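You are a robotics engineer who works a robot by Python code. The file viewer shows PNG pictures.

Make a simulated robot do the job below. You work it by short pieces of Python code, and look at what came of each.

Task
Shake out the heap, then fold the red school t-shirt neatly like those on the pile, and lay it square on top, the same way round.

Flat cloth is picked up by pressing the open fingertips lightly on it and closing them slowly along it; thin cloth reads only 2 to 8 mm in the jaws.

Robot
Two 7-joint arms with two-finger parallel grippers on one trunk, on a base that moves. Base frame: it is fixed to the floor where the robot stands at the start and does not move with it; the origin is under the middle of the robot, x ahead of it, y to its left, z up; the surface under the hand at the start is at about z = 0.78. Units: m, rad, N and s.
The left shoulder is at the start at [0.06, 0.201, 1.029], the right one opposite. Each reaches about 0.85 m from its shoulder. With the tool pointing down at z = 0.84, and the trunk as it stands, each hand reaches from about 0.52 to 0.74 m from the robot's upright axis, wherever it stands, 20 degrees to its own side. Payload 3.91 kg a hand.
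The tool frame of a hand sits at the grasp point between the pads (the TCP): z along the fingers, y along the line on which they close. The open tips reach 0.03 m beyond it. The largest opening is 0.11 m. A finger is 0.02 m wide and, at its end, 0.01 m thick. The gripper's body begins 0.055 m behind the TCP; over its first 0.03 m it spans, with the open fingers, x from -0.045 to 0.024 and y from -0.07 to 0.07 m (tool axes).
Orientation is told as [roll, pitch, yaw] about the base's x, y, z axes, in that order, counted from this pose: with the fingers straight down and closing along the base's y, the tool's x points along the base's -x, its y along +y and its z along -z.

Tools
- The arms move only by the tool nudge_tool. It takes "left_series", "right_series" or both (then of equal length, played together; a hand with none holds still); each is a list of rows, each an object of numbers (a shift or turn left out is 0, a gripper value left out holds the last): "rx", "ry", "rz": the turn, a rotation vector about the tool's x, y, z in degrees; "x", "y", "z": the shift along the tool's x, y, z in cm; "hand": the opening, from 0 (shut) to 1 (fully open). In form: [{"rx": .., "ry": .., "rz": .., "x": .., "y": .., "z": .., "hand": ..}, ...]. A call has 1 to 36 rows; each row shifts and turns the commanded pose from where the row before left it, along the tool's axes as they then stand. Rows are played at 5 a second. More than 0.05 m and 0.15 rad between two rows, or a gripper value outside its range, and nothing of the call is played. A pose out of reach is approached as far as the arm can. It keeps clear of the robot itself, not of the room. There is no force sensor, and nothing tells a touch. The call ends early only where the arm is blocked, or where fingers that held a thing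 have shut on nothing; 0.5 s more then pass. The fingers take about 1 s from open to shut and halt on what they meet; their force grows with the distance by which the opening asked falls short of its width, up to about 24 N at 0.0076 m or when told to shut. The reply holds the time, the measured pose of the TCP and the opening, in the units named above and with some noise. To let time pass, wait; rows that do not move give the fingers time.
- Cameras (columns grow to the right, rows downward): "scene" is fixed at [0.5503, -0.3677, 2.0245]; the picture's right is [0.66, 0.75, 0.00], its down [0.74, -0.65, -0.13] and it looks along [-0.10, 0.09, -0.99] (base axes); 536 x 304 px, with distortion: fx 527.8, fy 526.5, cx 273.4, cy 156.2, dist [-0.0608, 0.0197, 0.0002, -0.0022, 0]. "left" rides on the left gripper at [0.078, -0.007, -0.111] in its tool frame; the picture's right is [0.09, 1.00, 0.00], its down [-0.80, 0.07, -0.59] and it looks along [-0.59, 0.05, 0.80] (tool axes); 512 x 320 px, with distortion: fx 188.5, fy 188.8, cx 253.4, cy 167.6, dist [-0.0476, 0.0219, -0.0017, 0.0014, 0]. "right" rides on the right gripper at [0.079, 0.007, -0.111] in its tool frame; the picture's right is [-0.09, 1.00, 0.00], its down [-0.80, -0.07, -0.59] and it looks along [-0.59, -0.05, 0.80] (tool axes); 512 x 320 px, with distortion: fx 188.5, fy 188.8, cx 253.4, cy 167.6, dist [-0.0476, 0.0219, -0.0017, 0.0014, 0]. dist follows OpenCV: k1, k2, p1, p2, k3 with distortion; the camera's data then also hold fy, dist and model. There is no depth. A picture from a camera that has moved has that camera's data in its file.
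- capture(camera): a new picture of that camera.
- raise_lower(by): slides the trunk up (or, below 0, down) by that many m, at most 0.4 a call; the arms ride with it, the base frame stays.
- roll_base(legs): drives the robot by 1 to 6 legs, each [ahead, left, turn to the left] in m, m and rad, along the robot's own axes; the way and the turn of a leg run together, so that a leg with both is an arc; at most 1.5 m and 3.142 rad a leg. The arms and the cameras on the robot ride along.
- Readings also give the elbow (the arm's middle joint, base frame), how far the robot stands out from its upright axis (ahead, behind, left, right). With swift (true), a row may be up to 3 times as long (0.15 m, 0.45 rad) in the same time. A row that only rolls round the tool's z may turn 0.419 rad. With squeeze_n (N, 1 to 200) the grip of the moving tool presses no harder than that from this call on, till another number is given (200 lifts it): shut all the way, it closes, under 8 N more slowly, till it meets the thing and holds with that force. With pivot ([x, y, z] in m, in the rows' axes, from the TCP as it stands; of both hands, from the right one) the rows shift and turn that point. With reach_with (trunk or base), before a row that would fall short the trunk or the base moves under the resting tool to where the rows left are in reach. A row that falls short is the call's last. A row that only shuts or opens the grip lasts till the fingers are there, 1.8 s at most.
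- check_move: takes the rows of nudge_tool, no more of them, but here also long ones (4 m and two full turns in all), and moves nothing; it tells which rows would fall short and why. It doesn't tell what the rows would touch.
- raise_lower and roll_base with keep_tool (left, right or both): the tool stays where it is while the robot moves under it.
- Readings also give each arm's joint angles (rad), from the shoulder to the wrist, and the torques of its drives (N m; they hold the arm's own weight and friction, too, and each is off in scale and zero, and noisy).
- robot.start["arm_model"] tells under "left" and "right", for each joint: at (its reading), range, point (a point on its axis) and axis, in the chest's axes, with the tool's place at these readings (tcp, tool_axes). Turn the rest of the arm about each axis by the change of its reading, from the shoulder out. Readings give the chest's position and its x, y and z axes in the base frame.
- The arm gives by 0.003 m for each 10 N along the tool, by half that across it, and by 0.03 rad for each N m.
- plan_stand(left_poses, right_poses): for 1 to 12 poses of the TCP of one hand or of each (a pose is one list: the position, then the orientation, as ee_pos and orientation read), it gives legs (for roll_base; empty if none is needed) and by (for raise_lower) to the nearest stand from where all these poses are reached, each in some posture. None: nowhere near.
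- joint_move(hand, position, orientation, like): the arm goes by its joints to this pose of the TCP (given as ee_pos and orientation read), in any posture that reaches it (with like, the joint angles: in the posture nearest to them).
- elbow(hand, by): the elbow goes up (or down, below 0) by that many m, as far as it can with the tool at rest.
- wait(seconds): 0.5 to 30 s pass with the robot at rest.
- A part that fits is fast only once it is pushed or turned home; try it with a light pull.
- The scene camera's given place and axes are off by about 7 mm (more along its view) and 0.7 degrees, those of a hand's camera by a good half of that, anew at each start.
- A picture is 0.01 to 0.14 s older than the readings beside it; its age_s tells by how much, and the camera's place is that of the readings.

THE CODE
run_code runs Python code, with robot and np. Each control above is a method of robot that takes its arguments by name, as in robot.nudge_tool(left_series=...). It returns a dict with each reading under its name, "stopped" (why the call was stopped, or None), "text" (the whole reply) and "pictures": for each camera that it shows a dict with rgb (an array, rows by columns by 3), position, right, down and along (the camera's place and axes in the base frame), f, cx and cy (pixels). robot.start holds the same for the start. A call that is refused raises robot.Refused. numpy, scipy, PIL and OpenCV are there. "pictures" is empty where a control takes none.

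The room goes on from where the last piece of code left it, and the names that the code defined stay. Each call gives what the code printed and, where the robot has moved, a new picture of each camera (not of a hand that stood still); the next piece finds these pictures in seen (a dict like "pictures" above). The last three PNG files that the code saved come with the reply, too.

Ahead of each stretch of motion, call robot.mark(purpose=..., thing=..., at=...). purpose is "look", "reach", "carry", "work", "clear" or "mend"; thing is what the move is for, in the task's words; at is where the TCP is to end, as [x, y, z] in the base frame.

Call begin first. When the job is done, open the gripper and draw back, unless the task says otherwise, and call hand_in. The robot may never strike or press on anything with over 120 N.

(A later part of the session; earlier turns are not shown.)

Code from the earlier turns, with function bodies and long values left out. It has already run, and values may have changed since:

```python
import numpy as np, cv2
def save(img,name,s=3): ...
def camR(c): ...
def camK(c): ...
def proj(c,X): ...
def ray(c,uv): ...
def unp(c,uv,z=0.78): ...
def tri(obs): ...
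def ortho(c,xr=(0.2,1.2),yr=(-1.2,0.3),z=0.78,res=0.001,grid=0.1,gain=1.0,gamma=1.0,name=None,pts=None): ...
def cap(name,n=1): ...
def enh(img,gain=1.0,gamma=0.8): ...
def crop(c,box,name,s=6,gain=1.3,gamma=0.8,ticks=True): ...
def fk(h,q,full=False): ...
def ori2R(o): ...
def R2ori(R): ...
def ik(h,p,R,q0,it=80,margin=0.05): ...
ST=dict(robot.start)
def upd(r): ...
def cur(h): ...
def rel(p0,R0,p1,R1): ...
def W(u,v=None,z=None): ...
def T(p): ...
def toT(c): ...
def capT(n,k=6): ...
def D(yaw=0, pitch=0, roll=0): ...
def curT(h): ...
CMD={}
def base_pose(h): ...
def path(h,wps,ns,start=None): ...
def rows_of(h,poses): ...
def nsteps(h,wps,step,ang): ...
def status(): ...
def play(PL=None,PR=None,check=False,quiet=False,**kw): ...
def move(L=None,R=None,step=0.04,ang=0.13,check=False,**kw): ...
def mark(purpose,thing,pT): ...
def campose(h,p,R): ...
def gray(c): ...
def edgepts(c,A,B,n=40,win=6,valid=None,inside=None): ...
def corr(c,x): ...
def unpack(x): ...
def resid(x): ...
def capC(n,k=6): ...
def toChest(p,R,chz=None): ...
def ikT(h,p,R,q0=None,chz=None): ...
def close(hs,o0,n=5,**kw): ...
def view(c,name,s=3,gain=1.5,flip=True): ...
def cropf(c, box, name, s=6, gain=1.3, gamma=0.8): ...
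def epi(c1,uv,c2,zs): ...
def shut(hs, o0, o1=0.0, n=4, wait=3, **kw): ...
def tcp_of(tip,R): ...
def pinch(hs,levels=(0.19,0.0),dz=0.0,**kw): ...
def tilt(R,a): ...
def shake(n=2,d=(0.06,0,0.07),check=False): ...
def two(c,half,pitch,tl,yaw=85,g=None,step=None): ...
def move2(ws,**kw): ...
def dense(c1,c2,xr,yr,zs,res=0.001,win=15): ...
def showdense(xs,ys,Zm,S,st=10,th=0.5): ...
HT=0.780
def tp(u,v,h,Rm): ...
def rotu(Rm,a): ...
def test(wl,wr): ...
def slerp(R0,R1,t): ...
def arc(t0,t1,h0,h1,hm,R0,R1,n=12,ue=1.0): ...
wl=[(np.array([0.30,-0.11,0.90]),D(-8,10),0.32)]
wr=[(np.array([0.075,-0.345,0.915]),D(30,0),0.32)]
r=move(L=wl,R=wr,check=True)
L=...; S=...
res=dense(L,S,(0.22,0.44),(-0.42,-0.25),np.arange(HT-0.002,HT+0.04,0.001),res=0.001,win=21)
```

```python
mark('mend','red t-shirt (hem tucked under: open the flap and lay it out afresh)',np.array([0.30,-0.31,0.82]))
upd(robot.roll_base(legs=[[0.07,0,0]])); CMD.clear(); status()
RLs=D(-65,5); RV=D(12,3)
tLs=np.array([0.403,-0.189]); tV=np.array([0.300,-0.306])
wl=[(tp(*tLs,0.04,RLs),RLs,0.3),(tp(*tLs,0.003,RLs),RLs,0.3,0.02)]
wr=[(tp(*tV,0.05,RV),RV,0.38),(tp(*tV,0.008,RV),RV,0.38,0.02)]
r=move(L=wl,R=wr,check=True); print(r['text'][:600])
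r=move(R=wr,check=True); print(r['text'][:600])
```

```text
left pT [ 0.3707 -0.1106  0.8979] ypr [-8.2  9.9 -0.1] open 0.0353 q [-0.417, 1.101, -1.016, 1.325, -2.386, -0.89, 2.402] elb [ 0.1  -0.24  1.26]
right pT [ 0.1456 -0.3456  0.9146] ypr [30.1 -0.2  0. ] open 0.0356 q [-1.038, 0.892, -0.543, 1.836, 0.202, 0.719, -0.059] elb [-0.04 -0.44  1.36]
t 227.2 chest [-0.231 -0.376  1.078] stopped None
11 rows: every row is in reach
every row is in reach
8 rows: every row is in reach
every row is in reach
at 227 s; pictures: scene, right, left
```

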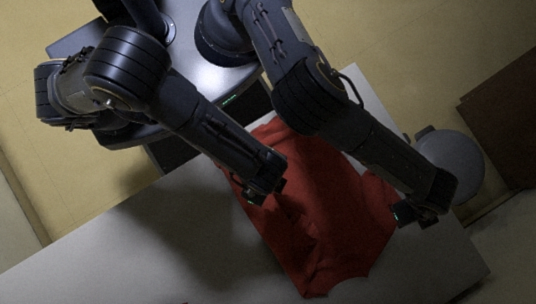

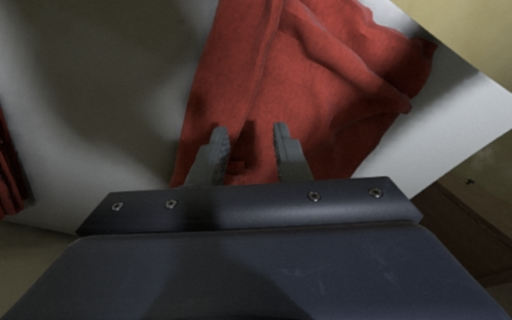

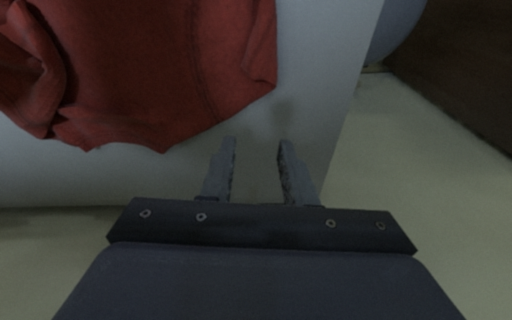

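```python
move(R=wr)
R=capC('right'); cropf(R,(150,60,360,200),'r.png',s=5,gain=1.6)
```

```text
left pT [ 0.3701 -0.1104  0.8983] ypr [-8.2  9.9 -0.1] open 0.0353 q [-0.419, 1.1, -1.018, 1.328, -2.386, -0.888, 2.402] elb [ 0.1  -0.24  1.26]
right pT [ 0.2984 -0.3063  0.8179] ypr [12.   3.1 -0.2] open 0.0416 q [-0.775, 1.349, -0.557, 1.21, 0.321, 0.806, 0.136] elb [ 0.06 -0.39  1.23]
t 229.3 chest [-0.231 -0.376  1.078] stopped None
at 229 s; pictures: scene, right, r.png
```

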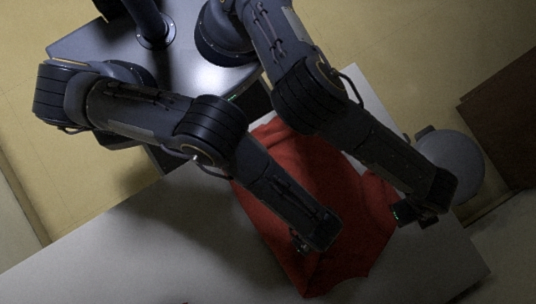

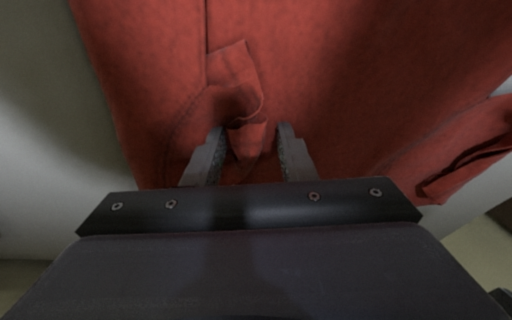

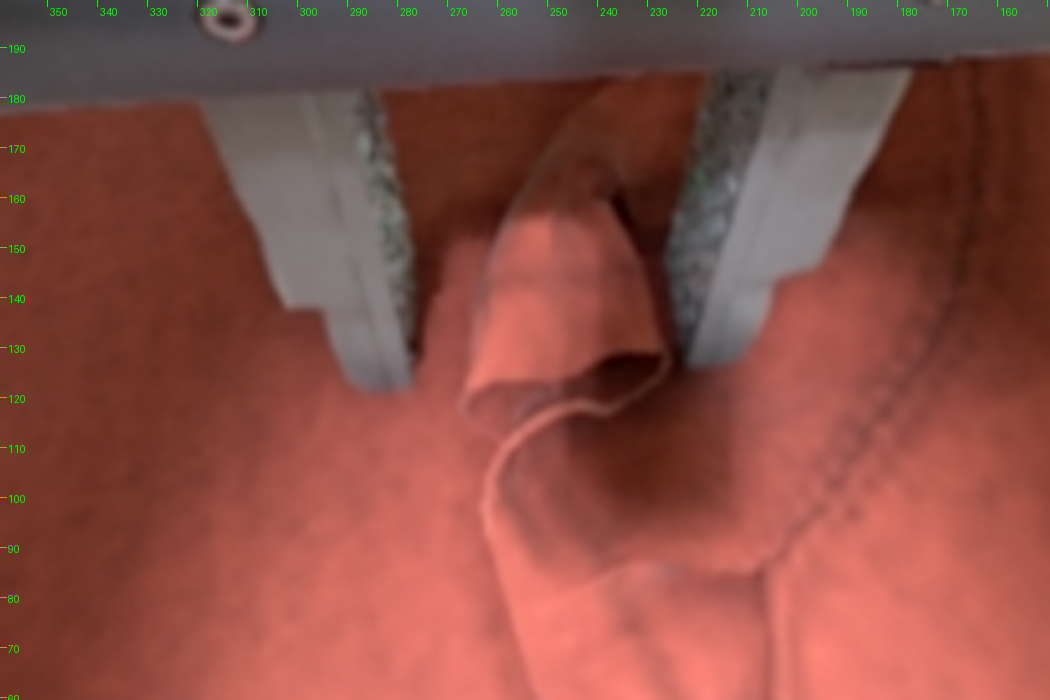

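```python
pinch(['right'],(0.0,),dz=0.002)
RV1=rotu(D(15,5),25)
wr=arc(tV,(0.305,-0.535),0.010,0.022,0.075,RV,RV1,n=10)
r=move(R=wr[:4],check=True); print(r['text'][:100])
if ST['right']['opening']>0.002 if isinstance(ST.get('right'),dict) and 'opening' in ST['right'] else True:
    move(R=wr[:4])
    R=capC('right'); view(R,'r.png',s=2)
```

```text
left pT [ 0.3701 -0.1104  0.8984] ypr [-8.2  9.9 -0.1] open 0.0353 q [-0.419, 1.1, -1.018, 1.328, -2.386, -0.888, 2.402] elb [ 0.1  -0.24  1.26]
right pT [ 0.2986 -0.3062  0.8206] ypr [12.   3.  -0.3] open 0.0033 q [-0.777, 1.346, -0.559, 1.208, 0.318, 0.815, 0.138] elb [ 0.06 -0.39  1.23]
t 230.4 chest [-0.231 -0.376  1.078] stopped None
4 rows: every row is in reach
every row is in reach
left pT [ 0.3701 -0.1108  0.8985] ypr [-8.2  9.9 -0.1] open 0.0353 q [-0.419, 1.1, -1.018, 1.328, -2.388, -0.888, 2.402] elb [ 0.1  -0.24  1.26]
right pT [ 0.2995 -0.3913  0.8956] ypr [12.2  6.1 10. ] open 0.0033 q [-0.604, 0.993, -0.471, 1.48, 0.33, 0.735, -0.143] elb [ 0.06 -0.49  1.31]
t 231.7 chest [-0.231 -0.377  1.078] stopped None
at 232 s; pictures: scene, right, r.png
```

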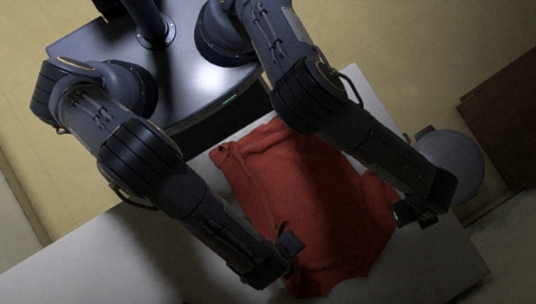

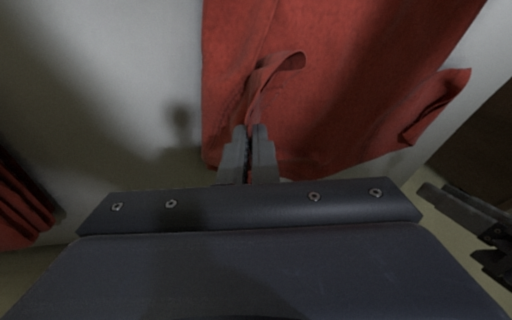

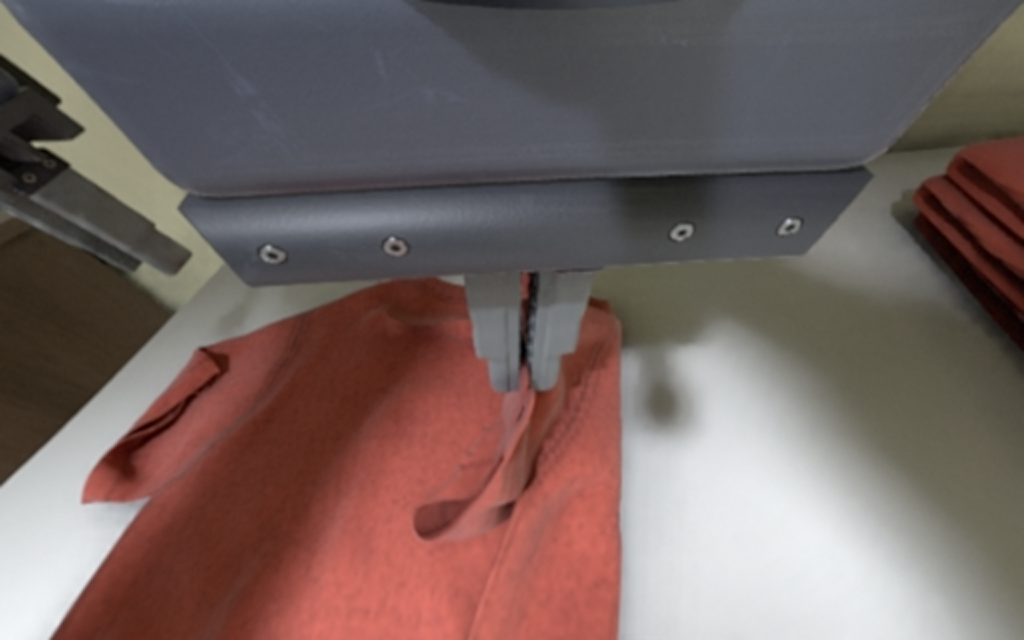

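```python
RV2=rotu(D(18,5),8)
wr=[(tp(0.305,-0.44,0.095,RV2),RV2),(tp(0.308,-0.49,0.08,RV2),RV2),(tp(0.31,-0.522,0.055,RV2),RV2),(tp(0.31,-0.536,0.028,RV2),RV2)]
move(R=wr,quiet=True)
move(R=[(tp(0.31,-0.538,0.03,RV2),RV2,0.25)],quiet=True)
RRs=D(65,5)
wl=[(tp(0.395,-0.15,0.07,D(-35,7)),D(-35,7),0.3),(tp(*tLs,0.05,RLs),RLs,0.3)]
wr=[(tp(0.32,-0.535,0.065,D(28,5)),D(28,5),0.3),(tp(0.385,-0.44,0.06,RRs),RRs,0.3)]
r=move(L=wl,R=wr,check=True); print(r['text'][:300])
if 'every row' in r['text']:
    move(L=wl,R=wr)
    L=capC('left'); R=capC('right'); S=capC('scene')
    view(L,'l.png',s=2); view(R,'r.png',s=2)
    ortho(R,xr=(0.2,0.50),yr=(-0.60,-0.25),z=HT+0.006,res=0.0004,grid=0.02,gain=1.8,name='o.png')
```

```text
9 rows: every row is in reach
every row is in reach
left pT [ 0.4017 -0.1865  0.8603] ypr [-65.    5.1   0. ] open 0.0323 q [-0.372, 1.272, -0.916, 1.031, -2.457, -1.073, 1.663] elb [ 0.13 -0.25  1.21]
right pT [ 0.3832 -0.4425  0.8701] ypr [64.9  5.  -0.2] open 0.0333 q [-0.363, 1.157, -0.335, 1.075, 0.038, 0.946, -0.937] elb [ 0.12 -0.52  1.24]
t 238.4 chest [-0.231 -0.377  1.078] stopped None
at 238 s; pictures: scene, right, left, l.png, r.png, o.png
```

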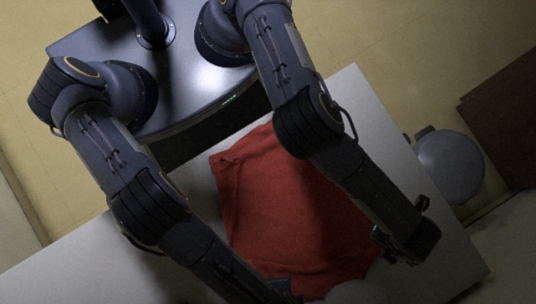

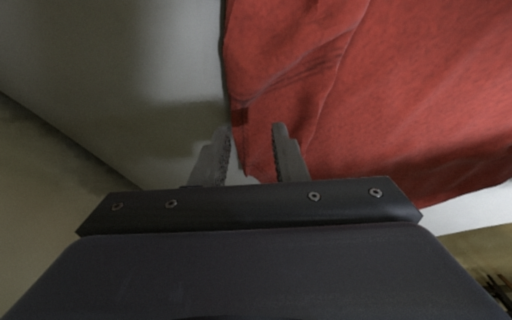

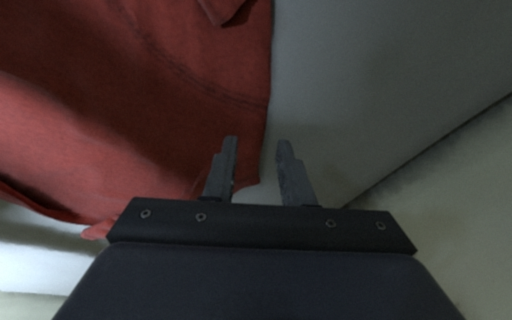

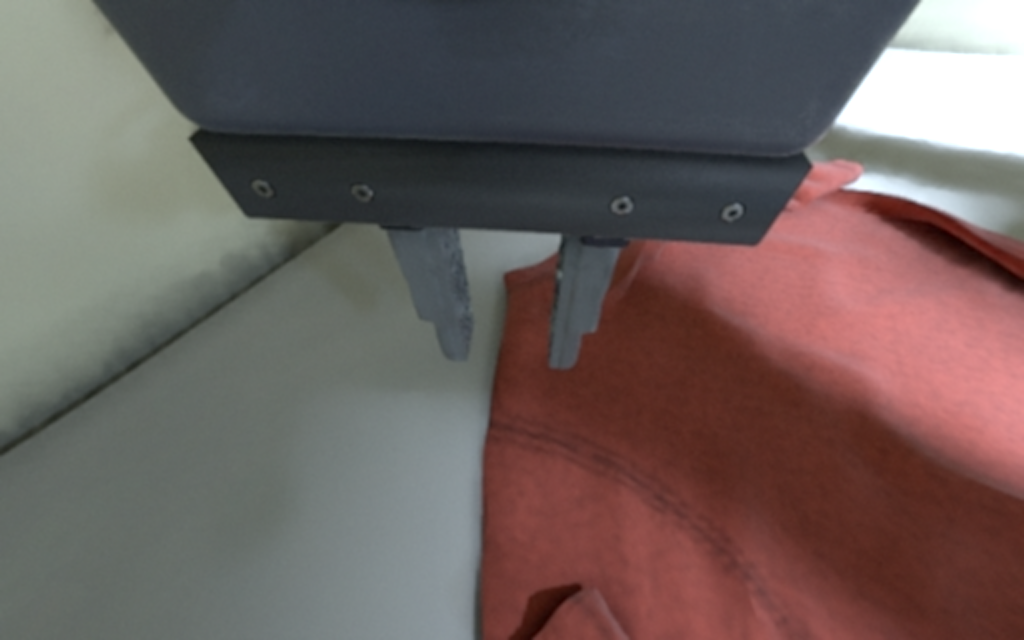

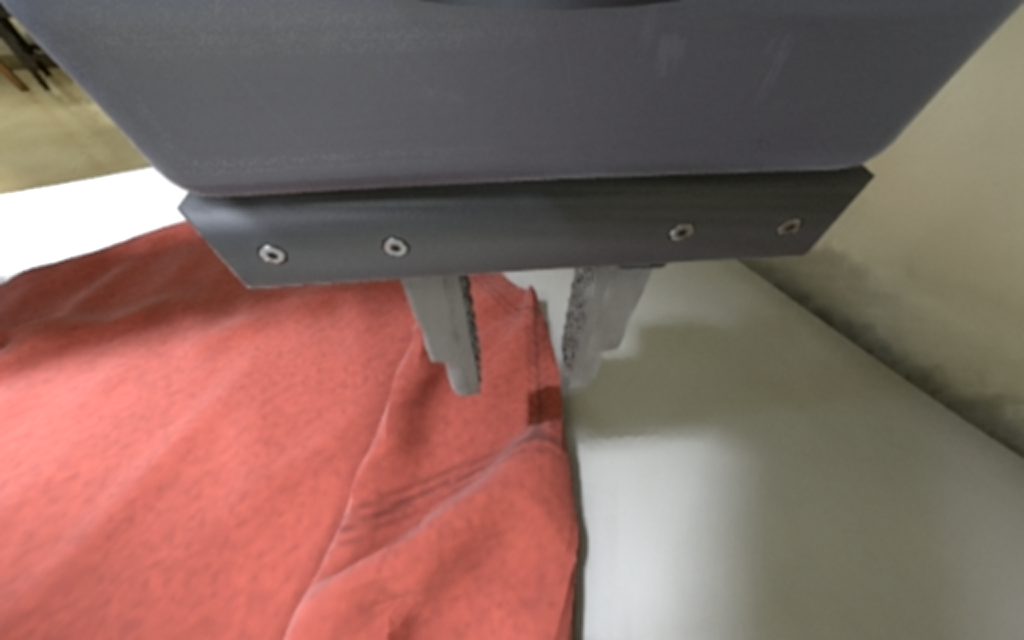

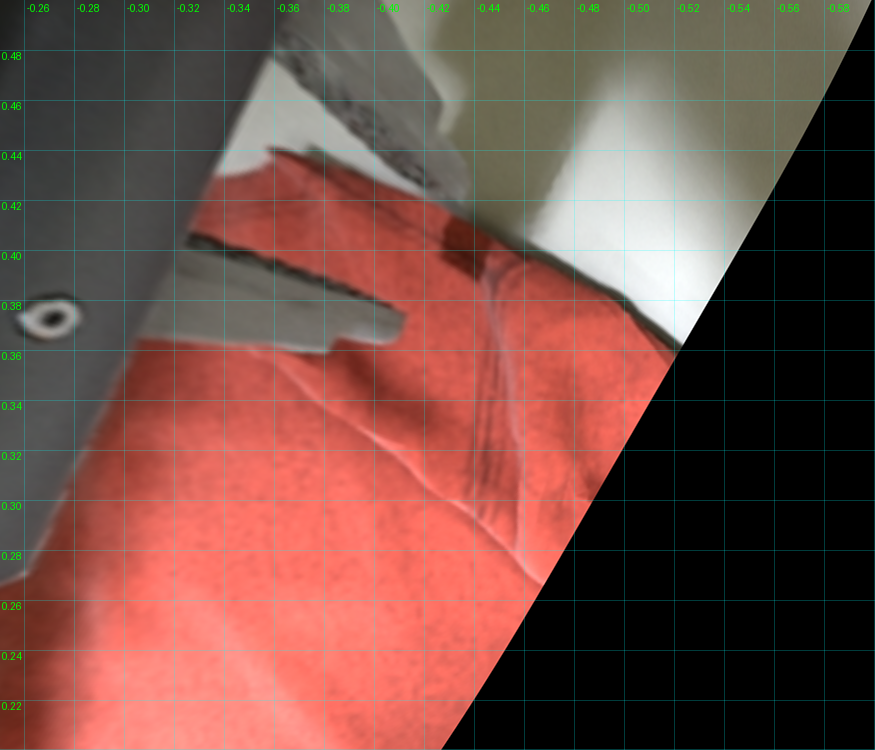

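```python
tRs=np.array([0.408,-0.423])
wl=[(tp(*tLs,0.025,RLs),RLs,0.3),(tp(*tLs,0.0025,RLs),RLs,0.3,0.015)]
wr=[(tp(*tRs,0.025,RRs),RRs,0.3),(tp(*tRs,0.0025,RRs),RRs,0.3,0.015)]
r=move(L=wl,R=wr,check=True); print(r['text'][:300])
if 'every row' in r['text']:
    mark('mend','shoulders of the red t-shirt',tp(*tRs,0.0025,RRs))
    move(L=wl,R=wr)
    pinch(['left','right'],(0.14,0.0),dz=0.0)
    L=capC('left'); R=capC('right')
    view(L,'l.png',s=2); view(R,'r.png',s=2)
```

```text
4 rows: every row is in reach
every row is in reach
left pT [ 0.4015 -0.1863  0.8131] ypr [-65.   5.  -0.] open 0.0323 q [-0.33, 1.354, -0.894, 1.011, -2.421, -1.007, 1.644] elb [ 0.14 -0.25  1.18]
right pT [ 0.4063 -0.4252  0.8134] ypr [64.9  5.  -0.2] open 0.033 q [-0.316, 1.344, -0.316, 0.88, 0.04, 0.953, -0.922] elb [ 0.14 -0.51  1.18]
t 239.7 chest [-0.231 -0.377  1.078] stopped None
left pT [ 0.4021 -0.1859  0.8131] ypr [-65.    5.   -0.3] open 0.0023 q [-0.326, 1.356, -0.894, 1.002, -2.421, -1.016, 1.648] elb [ 0.14 -0.25  1.18]
right pT [ 0.4063 -0.4256  0.8133] ypr [64.8  5.   0.2] open 0.0026 q [-0.312, 1.346, -0.314, 0.873, 0.042, 0.962, -0.923] elb [ 0.14 -0.51  1.18]
t 241.6 chest [-0.231 -0.377  1.078] stopped None
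at 242 s; pictures: scene, right, left, l.png, r.png
```

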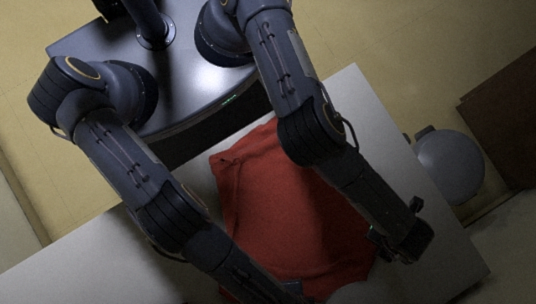

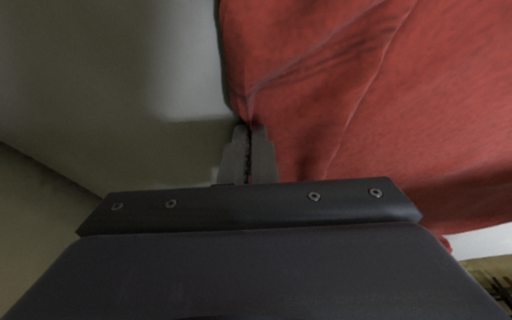

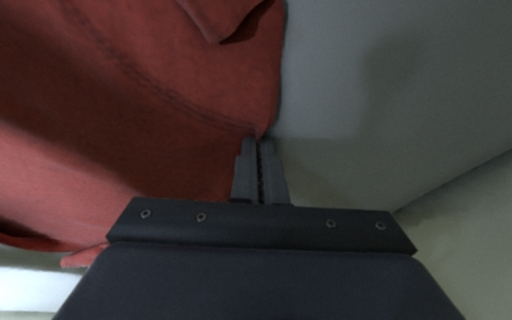

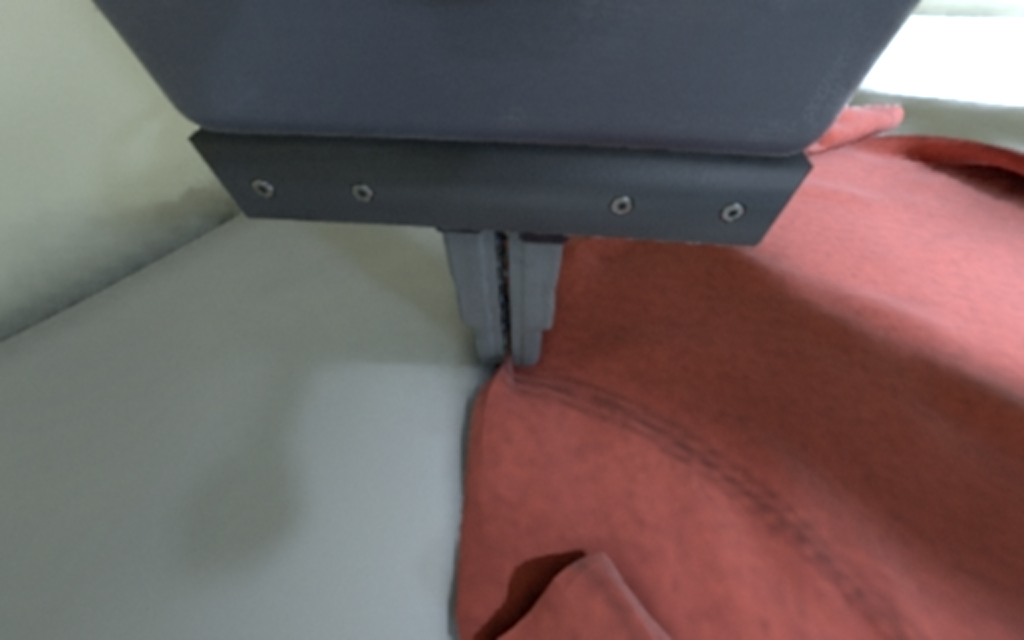

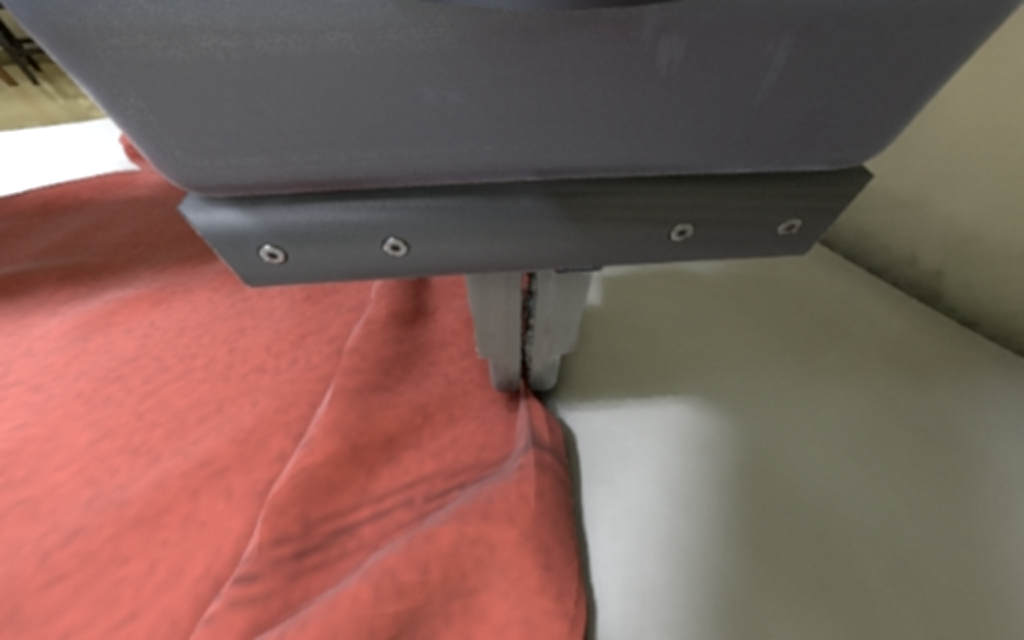

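```python
VC=-0.306; HF=0.118
def sh(u,h,tl,yaw=80,pitch=8,half=HF,vc=None):
    vc=VC if vc is None else vc
    Rl=tilt(D(-yaw,pitch),tl); Rr=tilt(D(yaw,pitch),tl)
    return (tp(u,vc+half,h,Rl),Rl),(tp(u,vc-half,h,Rr),Rr)
def mv(ws,**kw): return move(L=[w[0] for w in ws],R=[w[1] for w in ws],**kw)
ws1=[sh(0.395,0.05,3,68,6),sh(0.37,0.15,12,75,8)]
ws2=[sh(0.31,0.30,25,80,10),sh(0.25,0.46,40,80,12)]
r=mv(ws1+ws2,check=True); print(r['text'][:400])
if 'every row' in r['text']:
    mv(ws1,step=0.03)
    L=capC('left'); R=capC('right')
    view(L,'l.png',s=2); view(R,'r.png',s=2)
```

```text
15 rows: every row is in reach
every row is in reach
left pT [ 0.3628 -0.1829  0.9595] ypr [-77.   10.7  11.7] open 0.0023 q [-0.553, 0.93, -0.929, 1.422, -2.466, -0.862, 1.342] elb [ 0.06 -0.24  1.32]
right pT [ 0.3622 -0.428   0.9592] ypr [ 77.   10.7 -11.8] open 0.0026 q [-0.48, 0.883, -0.325, 1.36, -0.031, 0.745, -1.054] elb [ 0.06 -0.54  1.32]
t 243.3 chest [-0.232 -0.377  1.078] stopped None
at 244 s; pictures: scene, right, left, l.png, r.png
```

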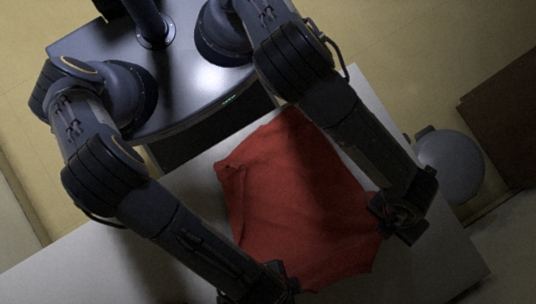

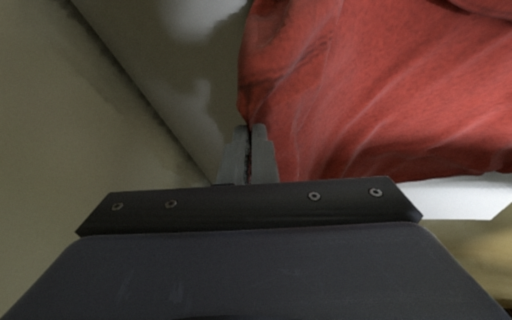

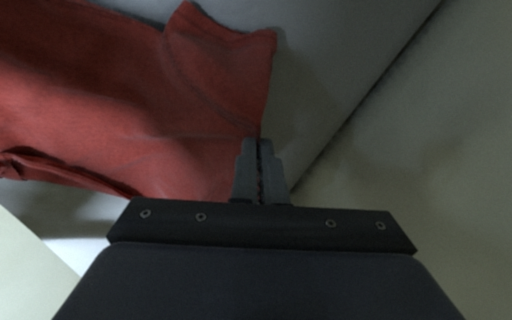

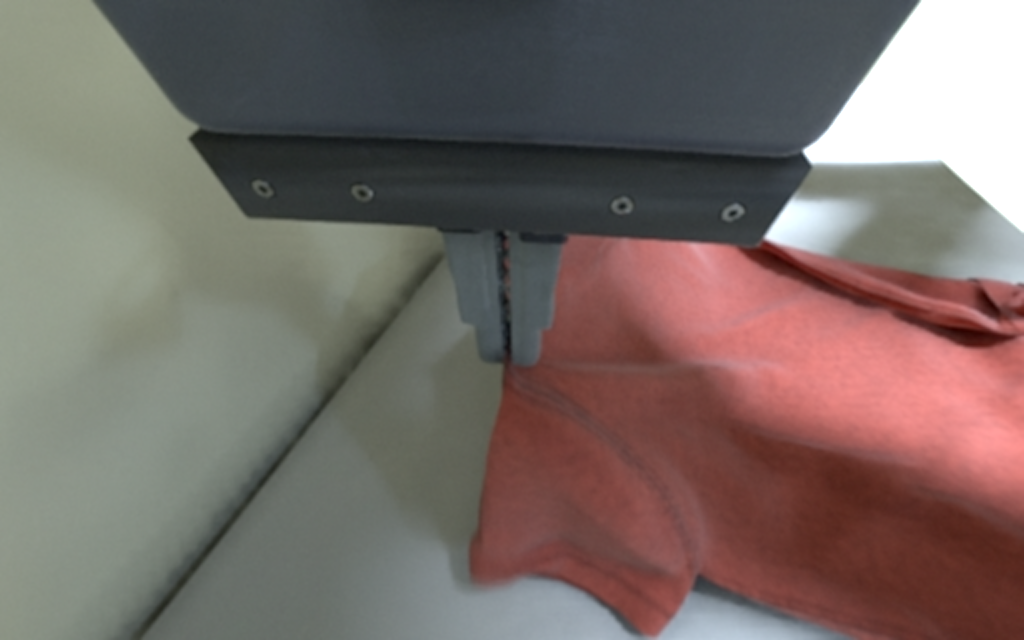

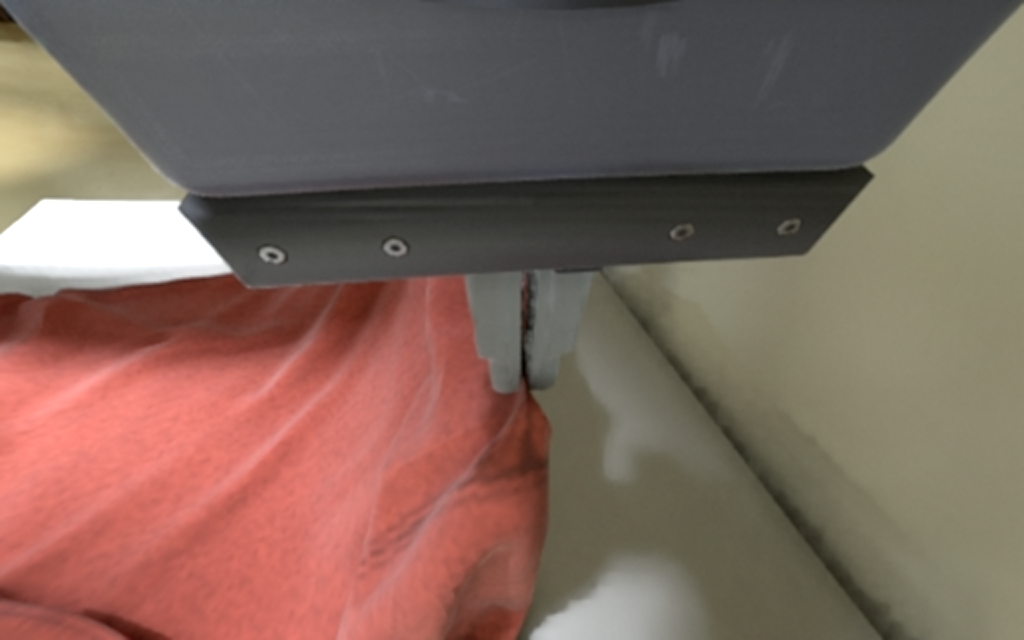

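```python
mv(ws2,step=0.04)
upd(robot.roll_base(legs=[[-0.29,0,0]])); CMD.clear(); status()
L=capC('left'); R=capC('right'); S=capC('scene')
view(L,'l.png',s=2); view(R,'r.png',s=2); view(S,'o.png',s=2,flip=False)
```

```text
left pT [ 0.2296 -0.1809  1.2625] ypr [-90.4  15.6  41.2] open 0.002 q [-1.716, 0.557, -2.033, 1.7, -2.457, -0.997, 1.169] elb [-0.2  -0.24  1.41]
right pT [ 0.2284 -0.4309  1.2621] ypr [ 90.1  15.6 -40.8] open 0.0026 q [-1.072, 0.115, -0.44, 1.655, -0.536, 0.892, -0.716] elb [-0.16 -0.66  1.4 ]
t 246.6 chest [-0.233 -0.377  1.078] stopped None
left pT [-0.0637 -0.1832  1.2617] ypr [-90.6  15.6  41.1] open 0.002 q [-1.712, 0.557, -2.03, 1.698, -2.457, -0.997, 1.169] elb [-0.49 -0.24  1.41]
right pT [-0.0657 -0.4324  1.2613] ypr [ 90.   15.8 -41.2] open 0.0026 q [-1.072, 0.113, -0.44, 1.66, -0.541, 0.881, -0.712] elb [-0.45 -0.66  1.4 ]
t 248.8 chest [-0.528 -0.377  1.078] stopped None
at 251 s; pictures: scene, right, left, l.png, r.png, o.png
```

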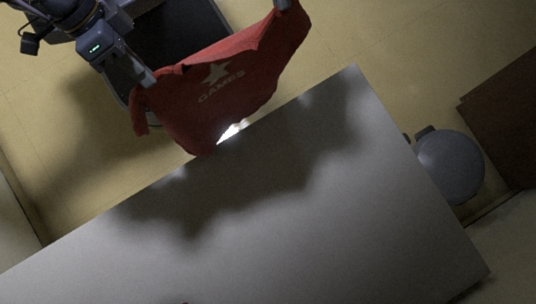

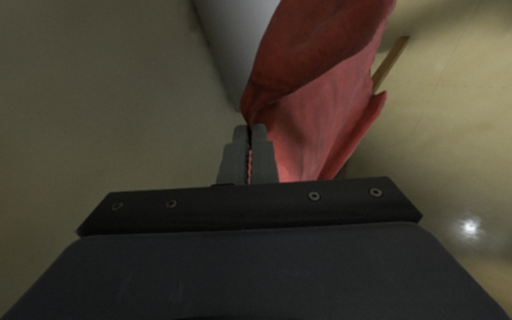

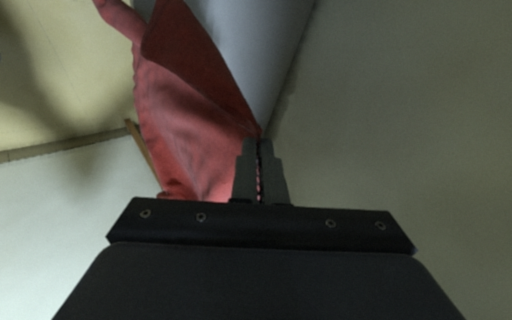

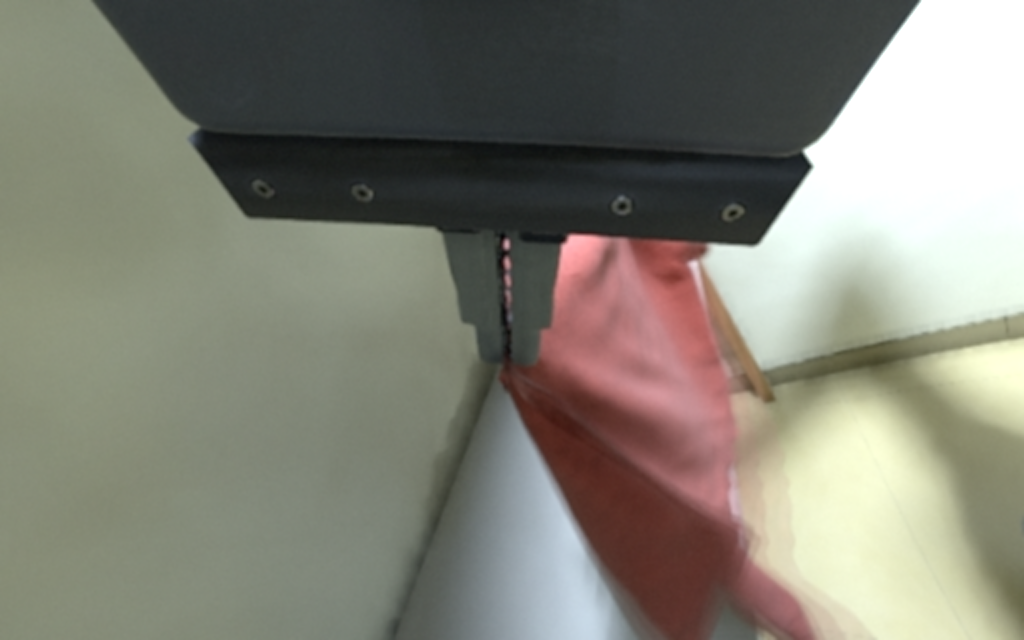

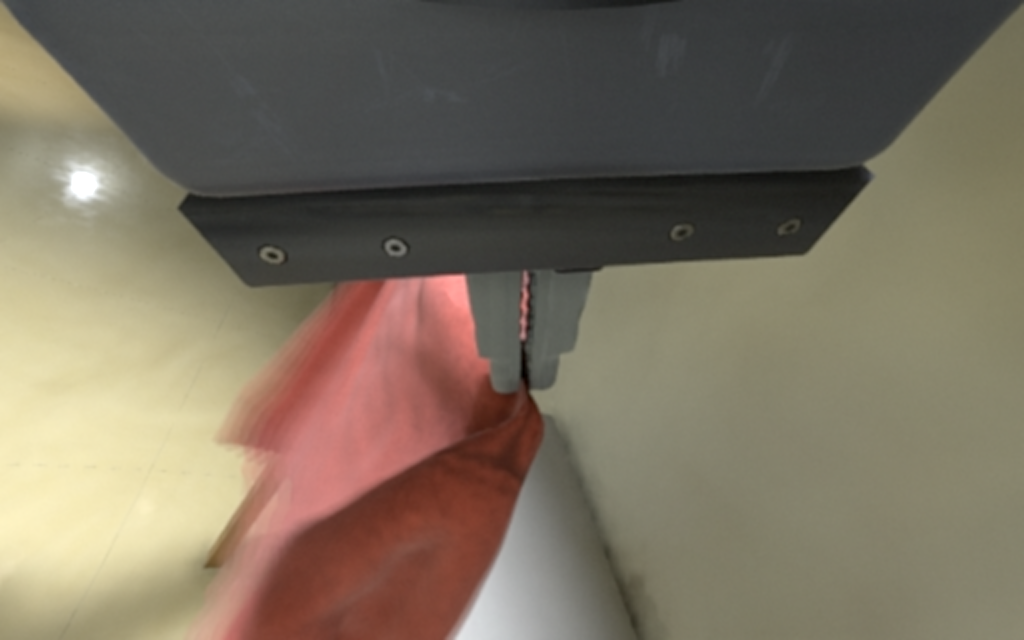

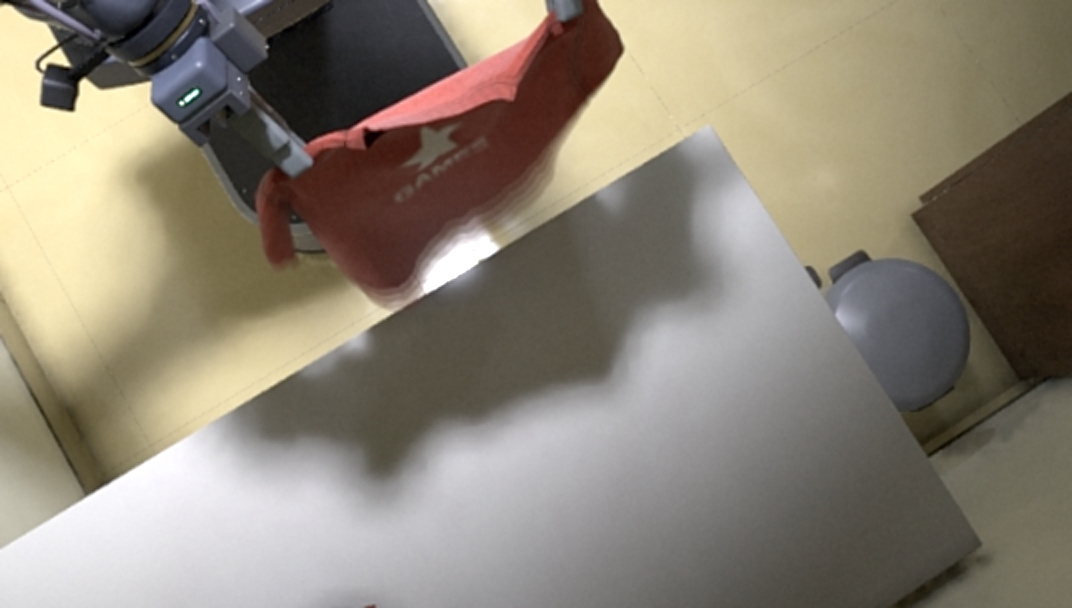

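```python
S=capC('scene',k=1); L=capC('left',k=1); R=capC('right',k=1)
for p in [(-0.045,-0.48,0.80),(-0.045,-0.135,0.80),(-0.045,-0.48,1.07),(-0.045,-0.135,1.07),(-0.045,-0.306,0.80)]:
    print(p,np.round(proj(S,np.array(p)),1))
crop(S,(110,0,330,170),'o.png',s=5,gain=1.8)
view(L,'l.png',s=2); view(R,'r.png',s=2)
```

```text
(-0.045, -0.48, 0.8) [[173.  145.5]]
(-0.045, -0.135, 0.8) [[297.3  70.8]]
(-0.045, -0.48, 1.07) [[146.2 122.7]]
(-0.045, -0.135, 1.07) [[304.3  28.7]]
(-0.045, -0.306, 0.8) [[236.4 107.3]]
at 253 s; pictures: o.png, l.png, r.png
```

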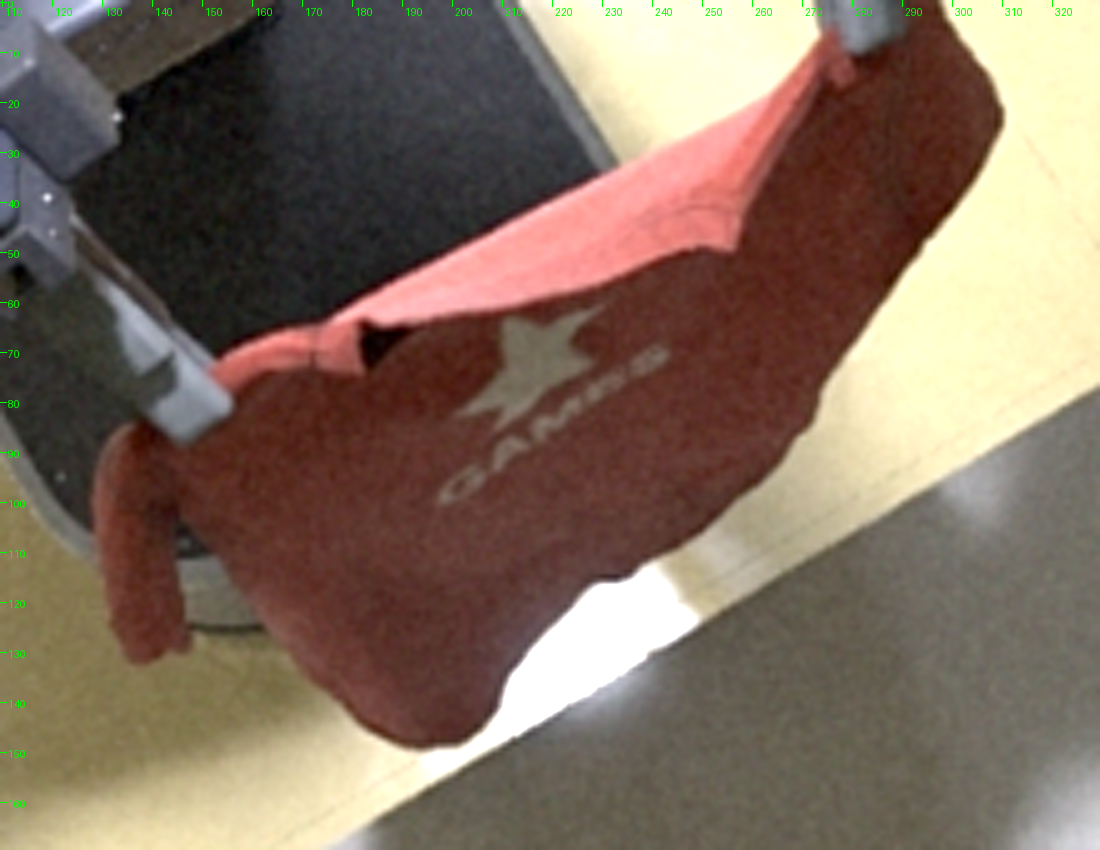

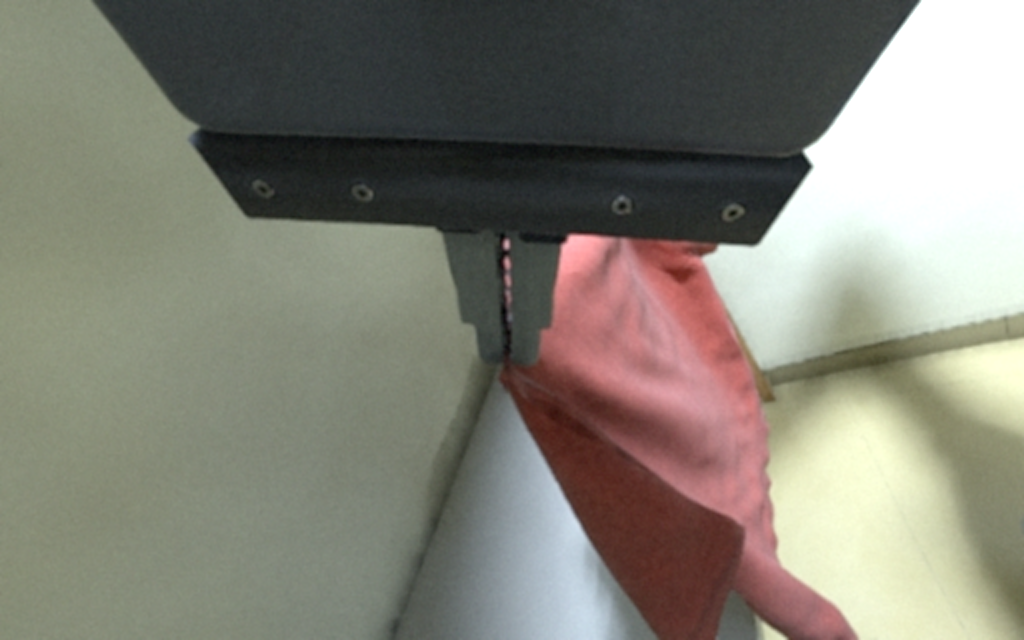

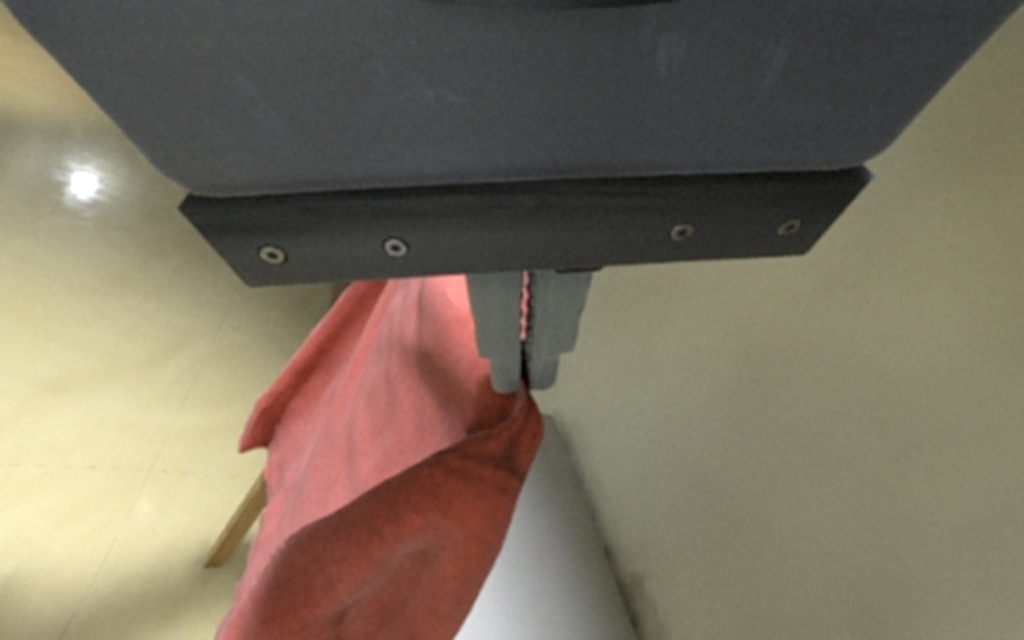

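```python
L=capC('left',k=2); R=capC('right',k=2)
cropf(L,(70,0,270,210),'l.png',s=4,gain=1.5)
cropf(R,(230,0,420,190),'r.png',s=4,gain=1.5)
for c,n in [(L,'L'),(R,'R')]:
    for p in [(-0.045,-0.45,0.81),(-0.045,-0.306,0.81),(-0.045,-0.16,0.81),(-0.10,-0.43,0.81),(-0.10,-0.18,0.81)]:
        print(n,p,np.round(proj(c,np.array(p)),1))
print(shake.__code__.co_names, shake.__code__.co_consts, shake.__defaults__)
```

```text
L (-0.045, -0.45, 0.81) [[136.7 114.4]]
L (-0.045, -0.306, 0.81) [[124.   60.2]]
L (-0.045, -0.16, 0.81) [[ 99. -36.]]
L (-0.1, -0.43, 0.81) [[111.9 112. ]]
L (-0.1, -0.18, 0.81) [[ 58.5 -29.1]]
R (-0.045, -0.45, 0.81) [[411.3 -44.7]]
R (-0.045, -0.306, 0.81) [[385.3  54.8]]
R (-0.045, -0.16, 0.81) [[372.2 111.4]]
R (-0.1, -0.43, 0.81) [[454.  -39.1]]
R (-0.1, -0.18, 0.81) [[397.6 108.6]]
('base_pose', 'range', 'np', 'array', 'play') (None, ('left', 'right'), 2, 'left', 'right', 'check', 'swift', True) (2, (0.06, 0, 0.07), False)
at 254 s; pictures: l.png, r.png
```

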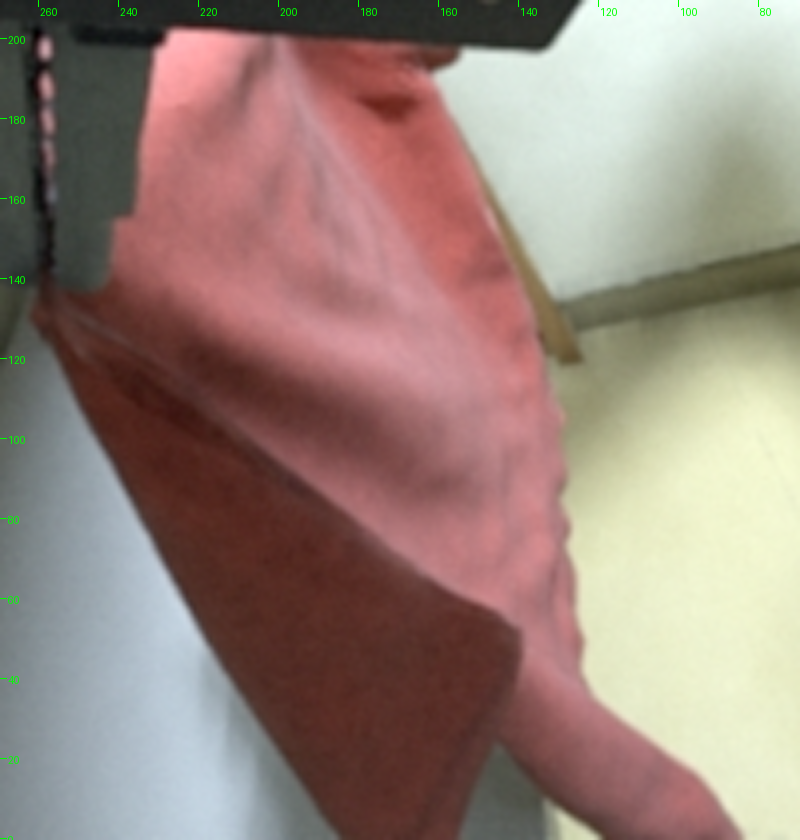

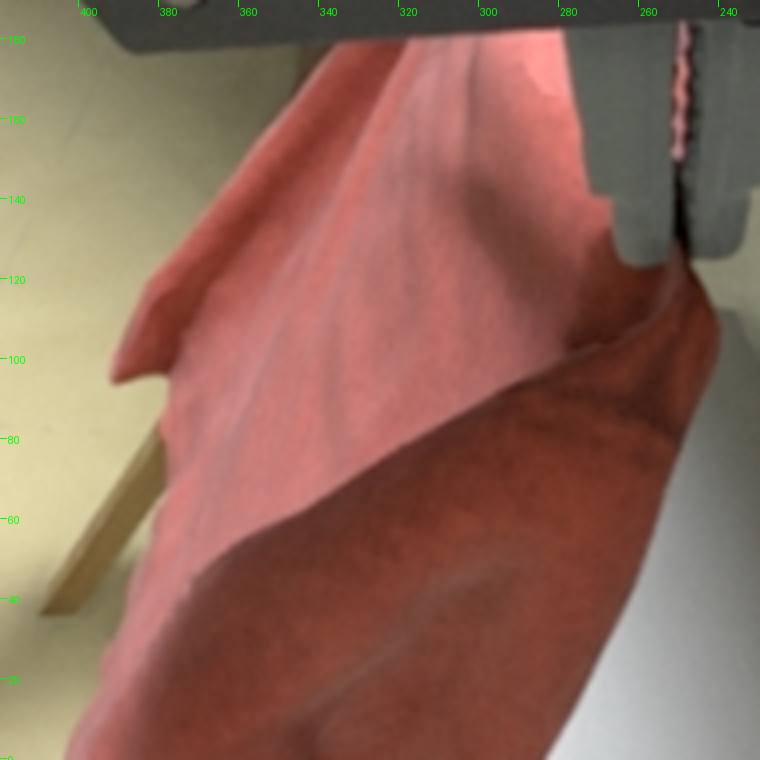

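```python
ws=[sh(-0.07,0.43,38,80,12,vc=-0.308),sh(-0.075,0.17,28,80,10,vc=-0.308)]
r=mv(ws,check=True); print(r['text'][:400])
if 'every row' in r['text']:
    mv(ws,step=0.035)
    upd(robot.roll_base(legs=[[0.305,0,0]])); CMD.clear(); status()
    L=capC('left',k=2); R=capC('right',k=2); S=capC('scene',k=2)
    view(L,'l.png',s=2); view(R,'r.png',s=2); view(S,'o.png',s=2,flip=False)
```

```text
8 rows: every row is in reach
every row is in reach
left pT [-0.0909 -0.1841  0.9757] ypr [-86.2  13.4  28.5] open 0.002 q [-0.848, 0.428, -0.997, 2.231, -2.077, -0.257, 0.613] elb [-0.38 -0.17  1.4 ]
right pT [-0.0912 -0.4311  0.976 ] ypr [ 86.2  13.4 -28.4] open 0.0026 q [-0.887, 0.525, -0.534, 2.157, -0.646, 0.145, -0.447] elb [-0.36 -0.56  1.4 ]
t 256.2 chest [-0.528 -0.377  1.078] stopped None
left pT [ 0.2062 -0.1867  0.9769] ypr [-86.3  13.4  28.7] open 0.002 q [-0.857, 0.424, -1.002, 2.232, -2.08, -0.257, 0.616] elb [-0.08 -0.17  1.4 ]
right pT [ 0.2055 -0.4332  0.9772] ypr [ 86.1  13.4 -28.5] open 0.0026 q [-0.892, 0.524, -0.536, 2.157, -0.646, 0.145, -0.445] elb [-0.07 -0.56  1.4 ]
t 258.3 chest [-0.231 -0.378  1.078] stopped None
at 259 s; pictures: scene, right, left, l.png, r.png, o.png
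```

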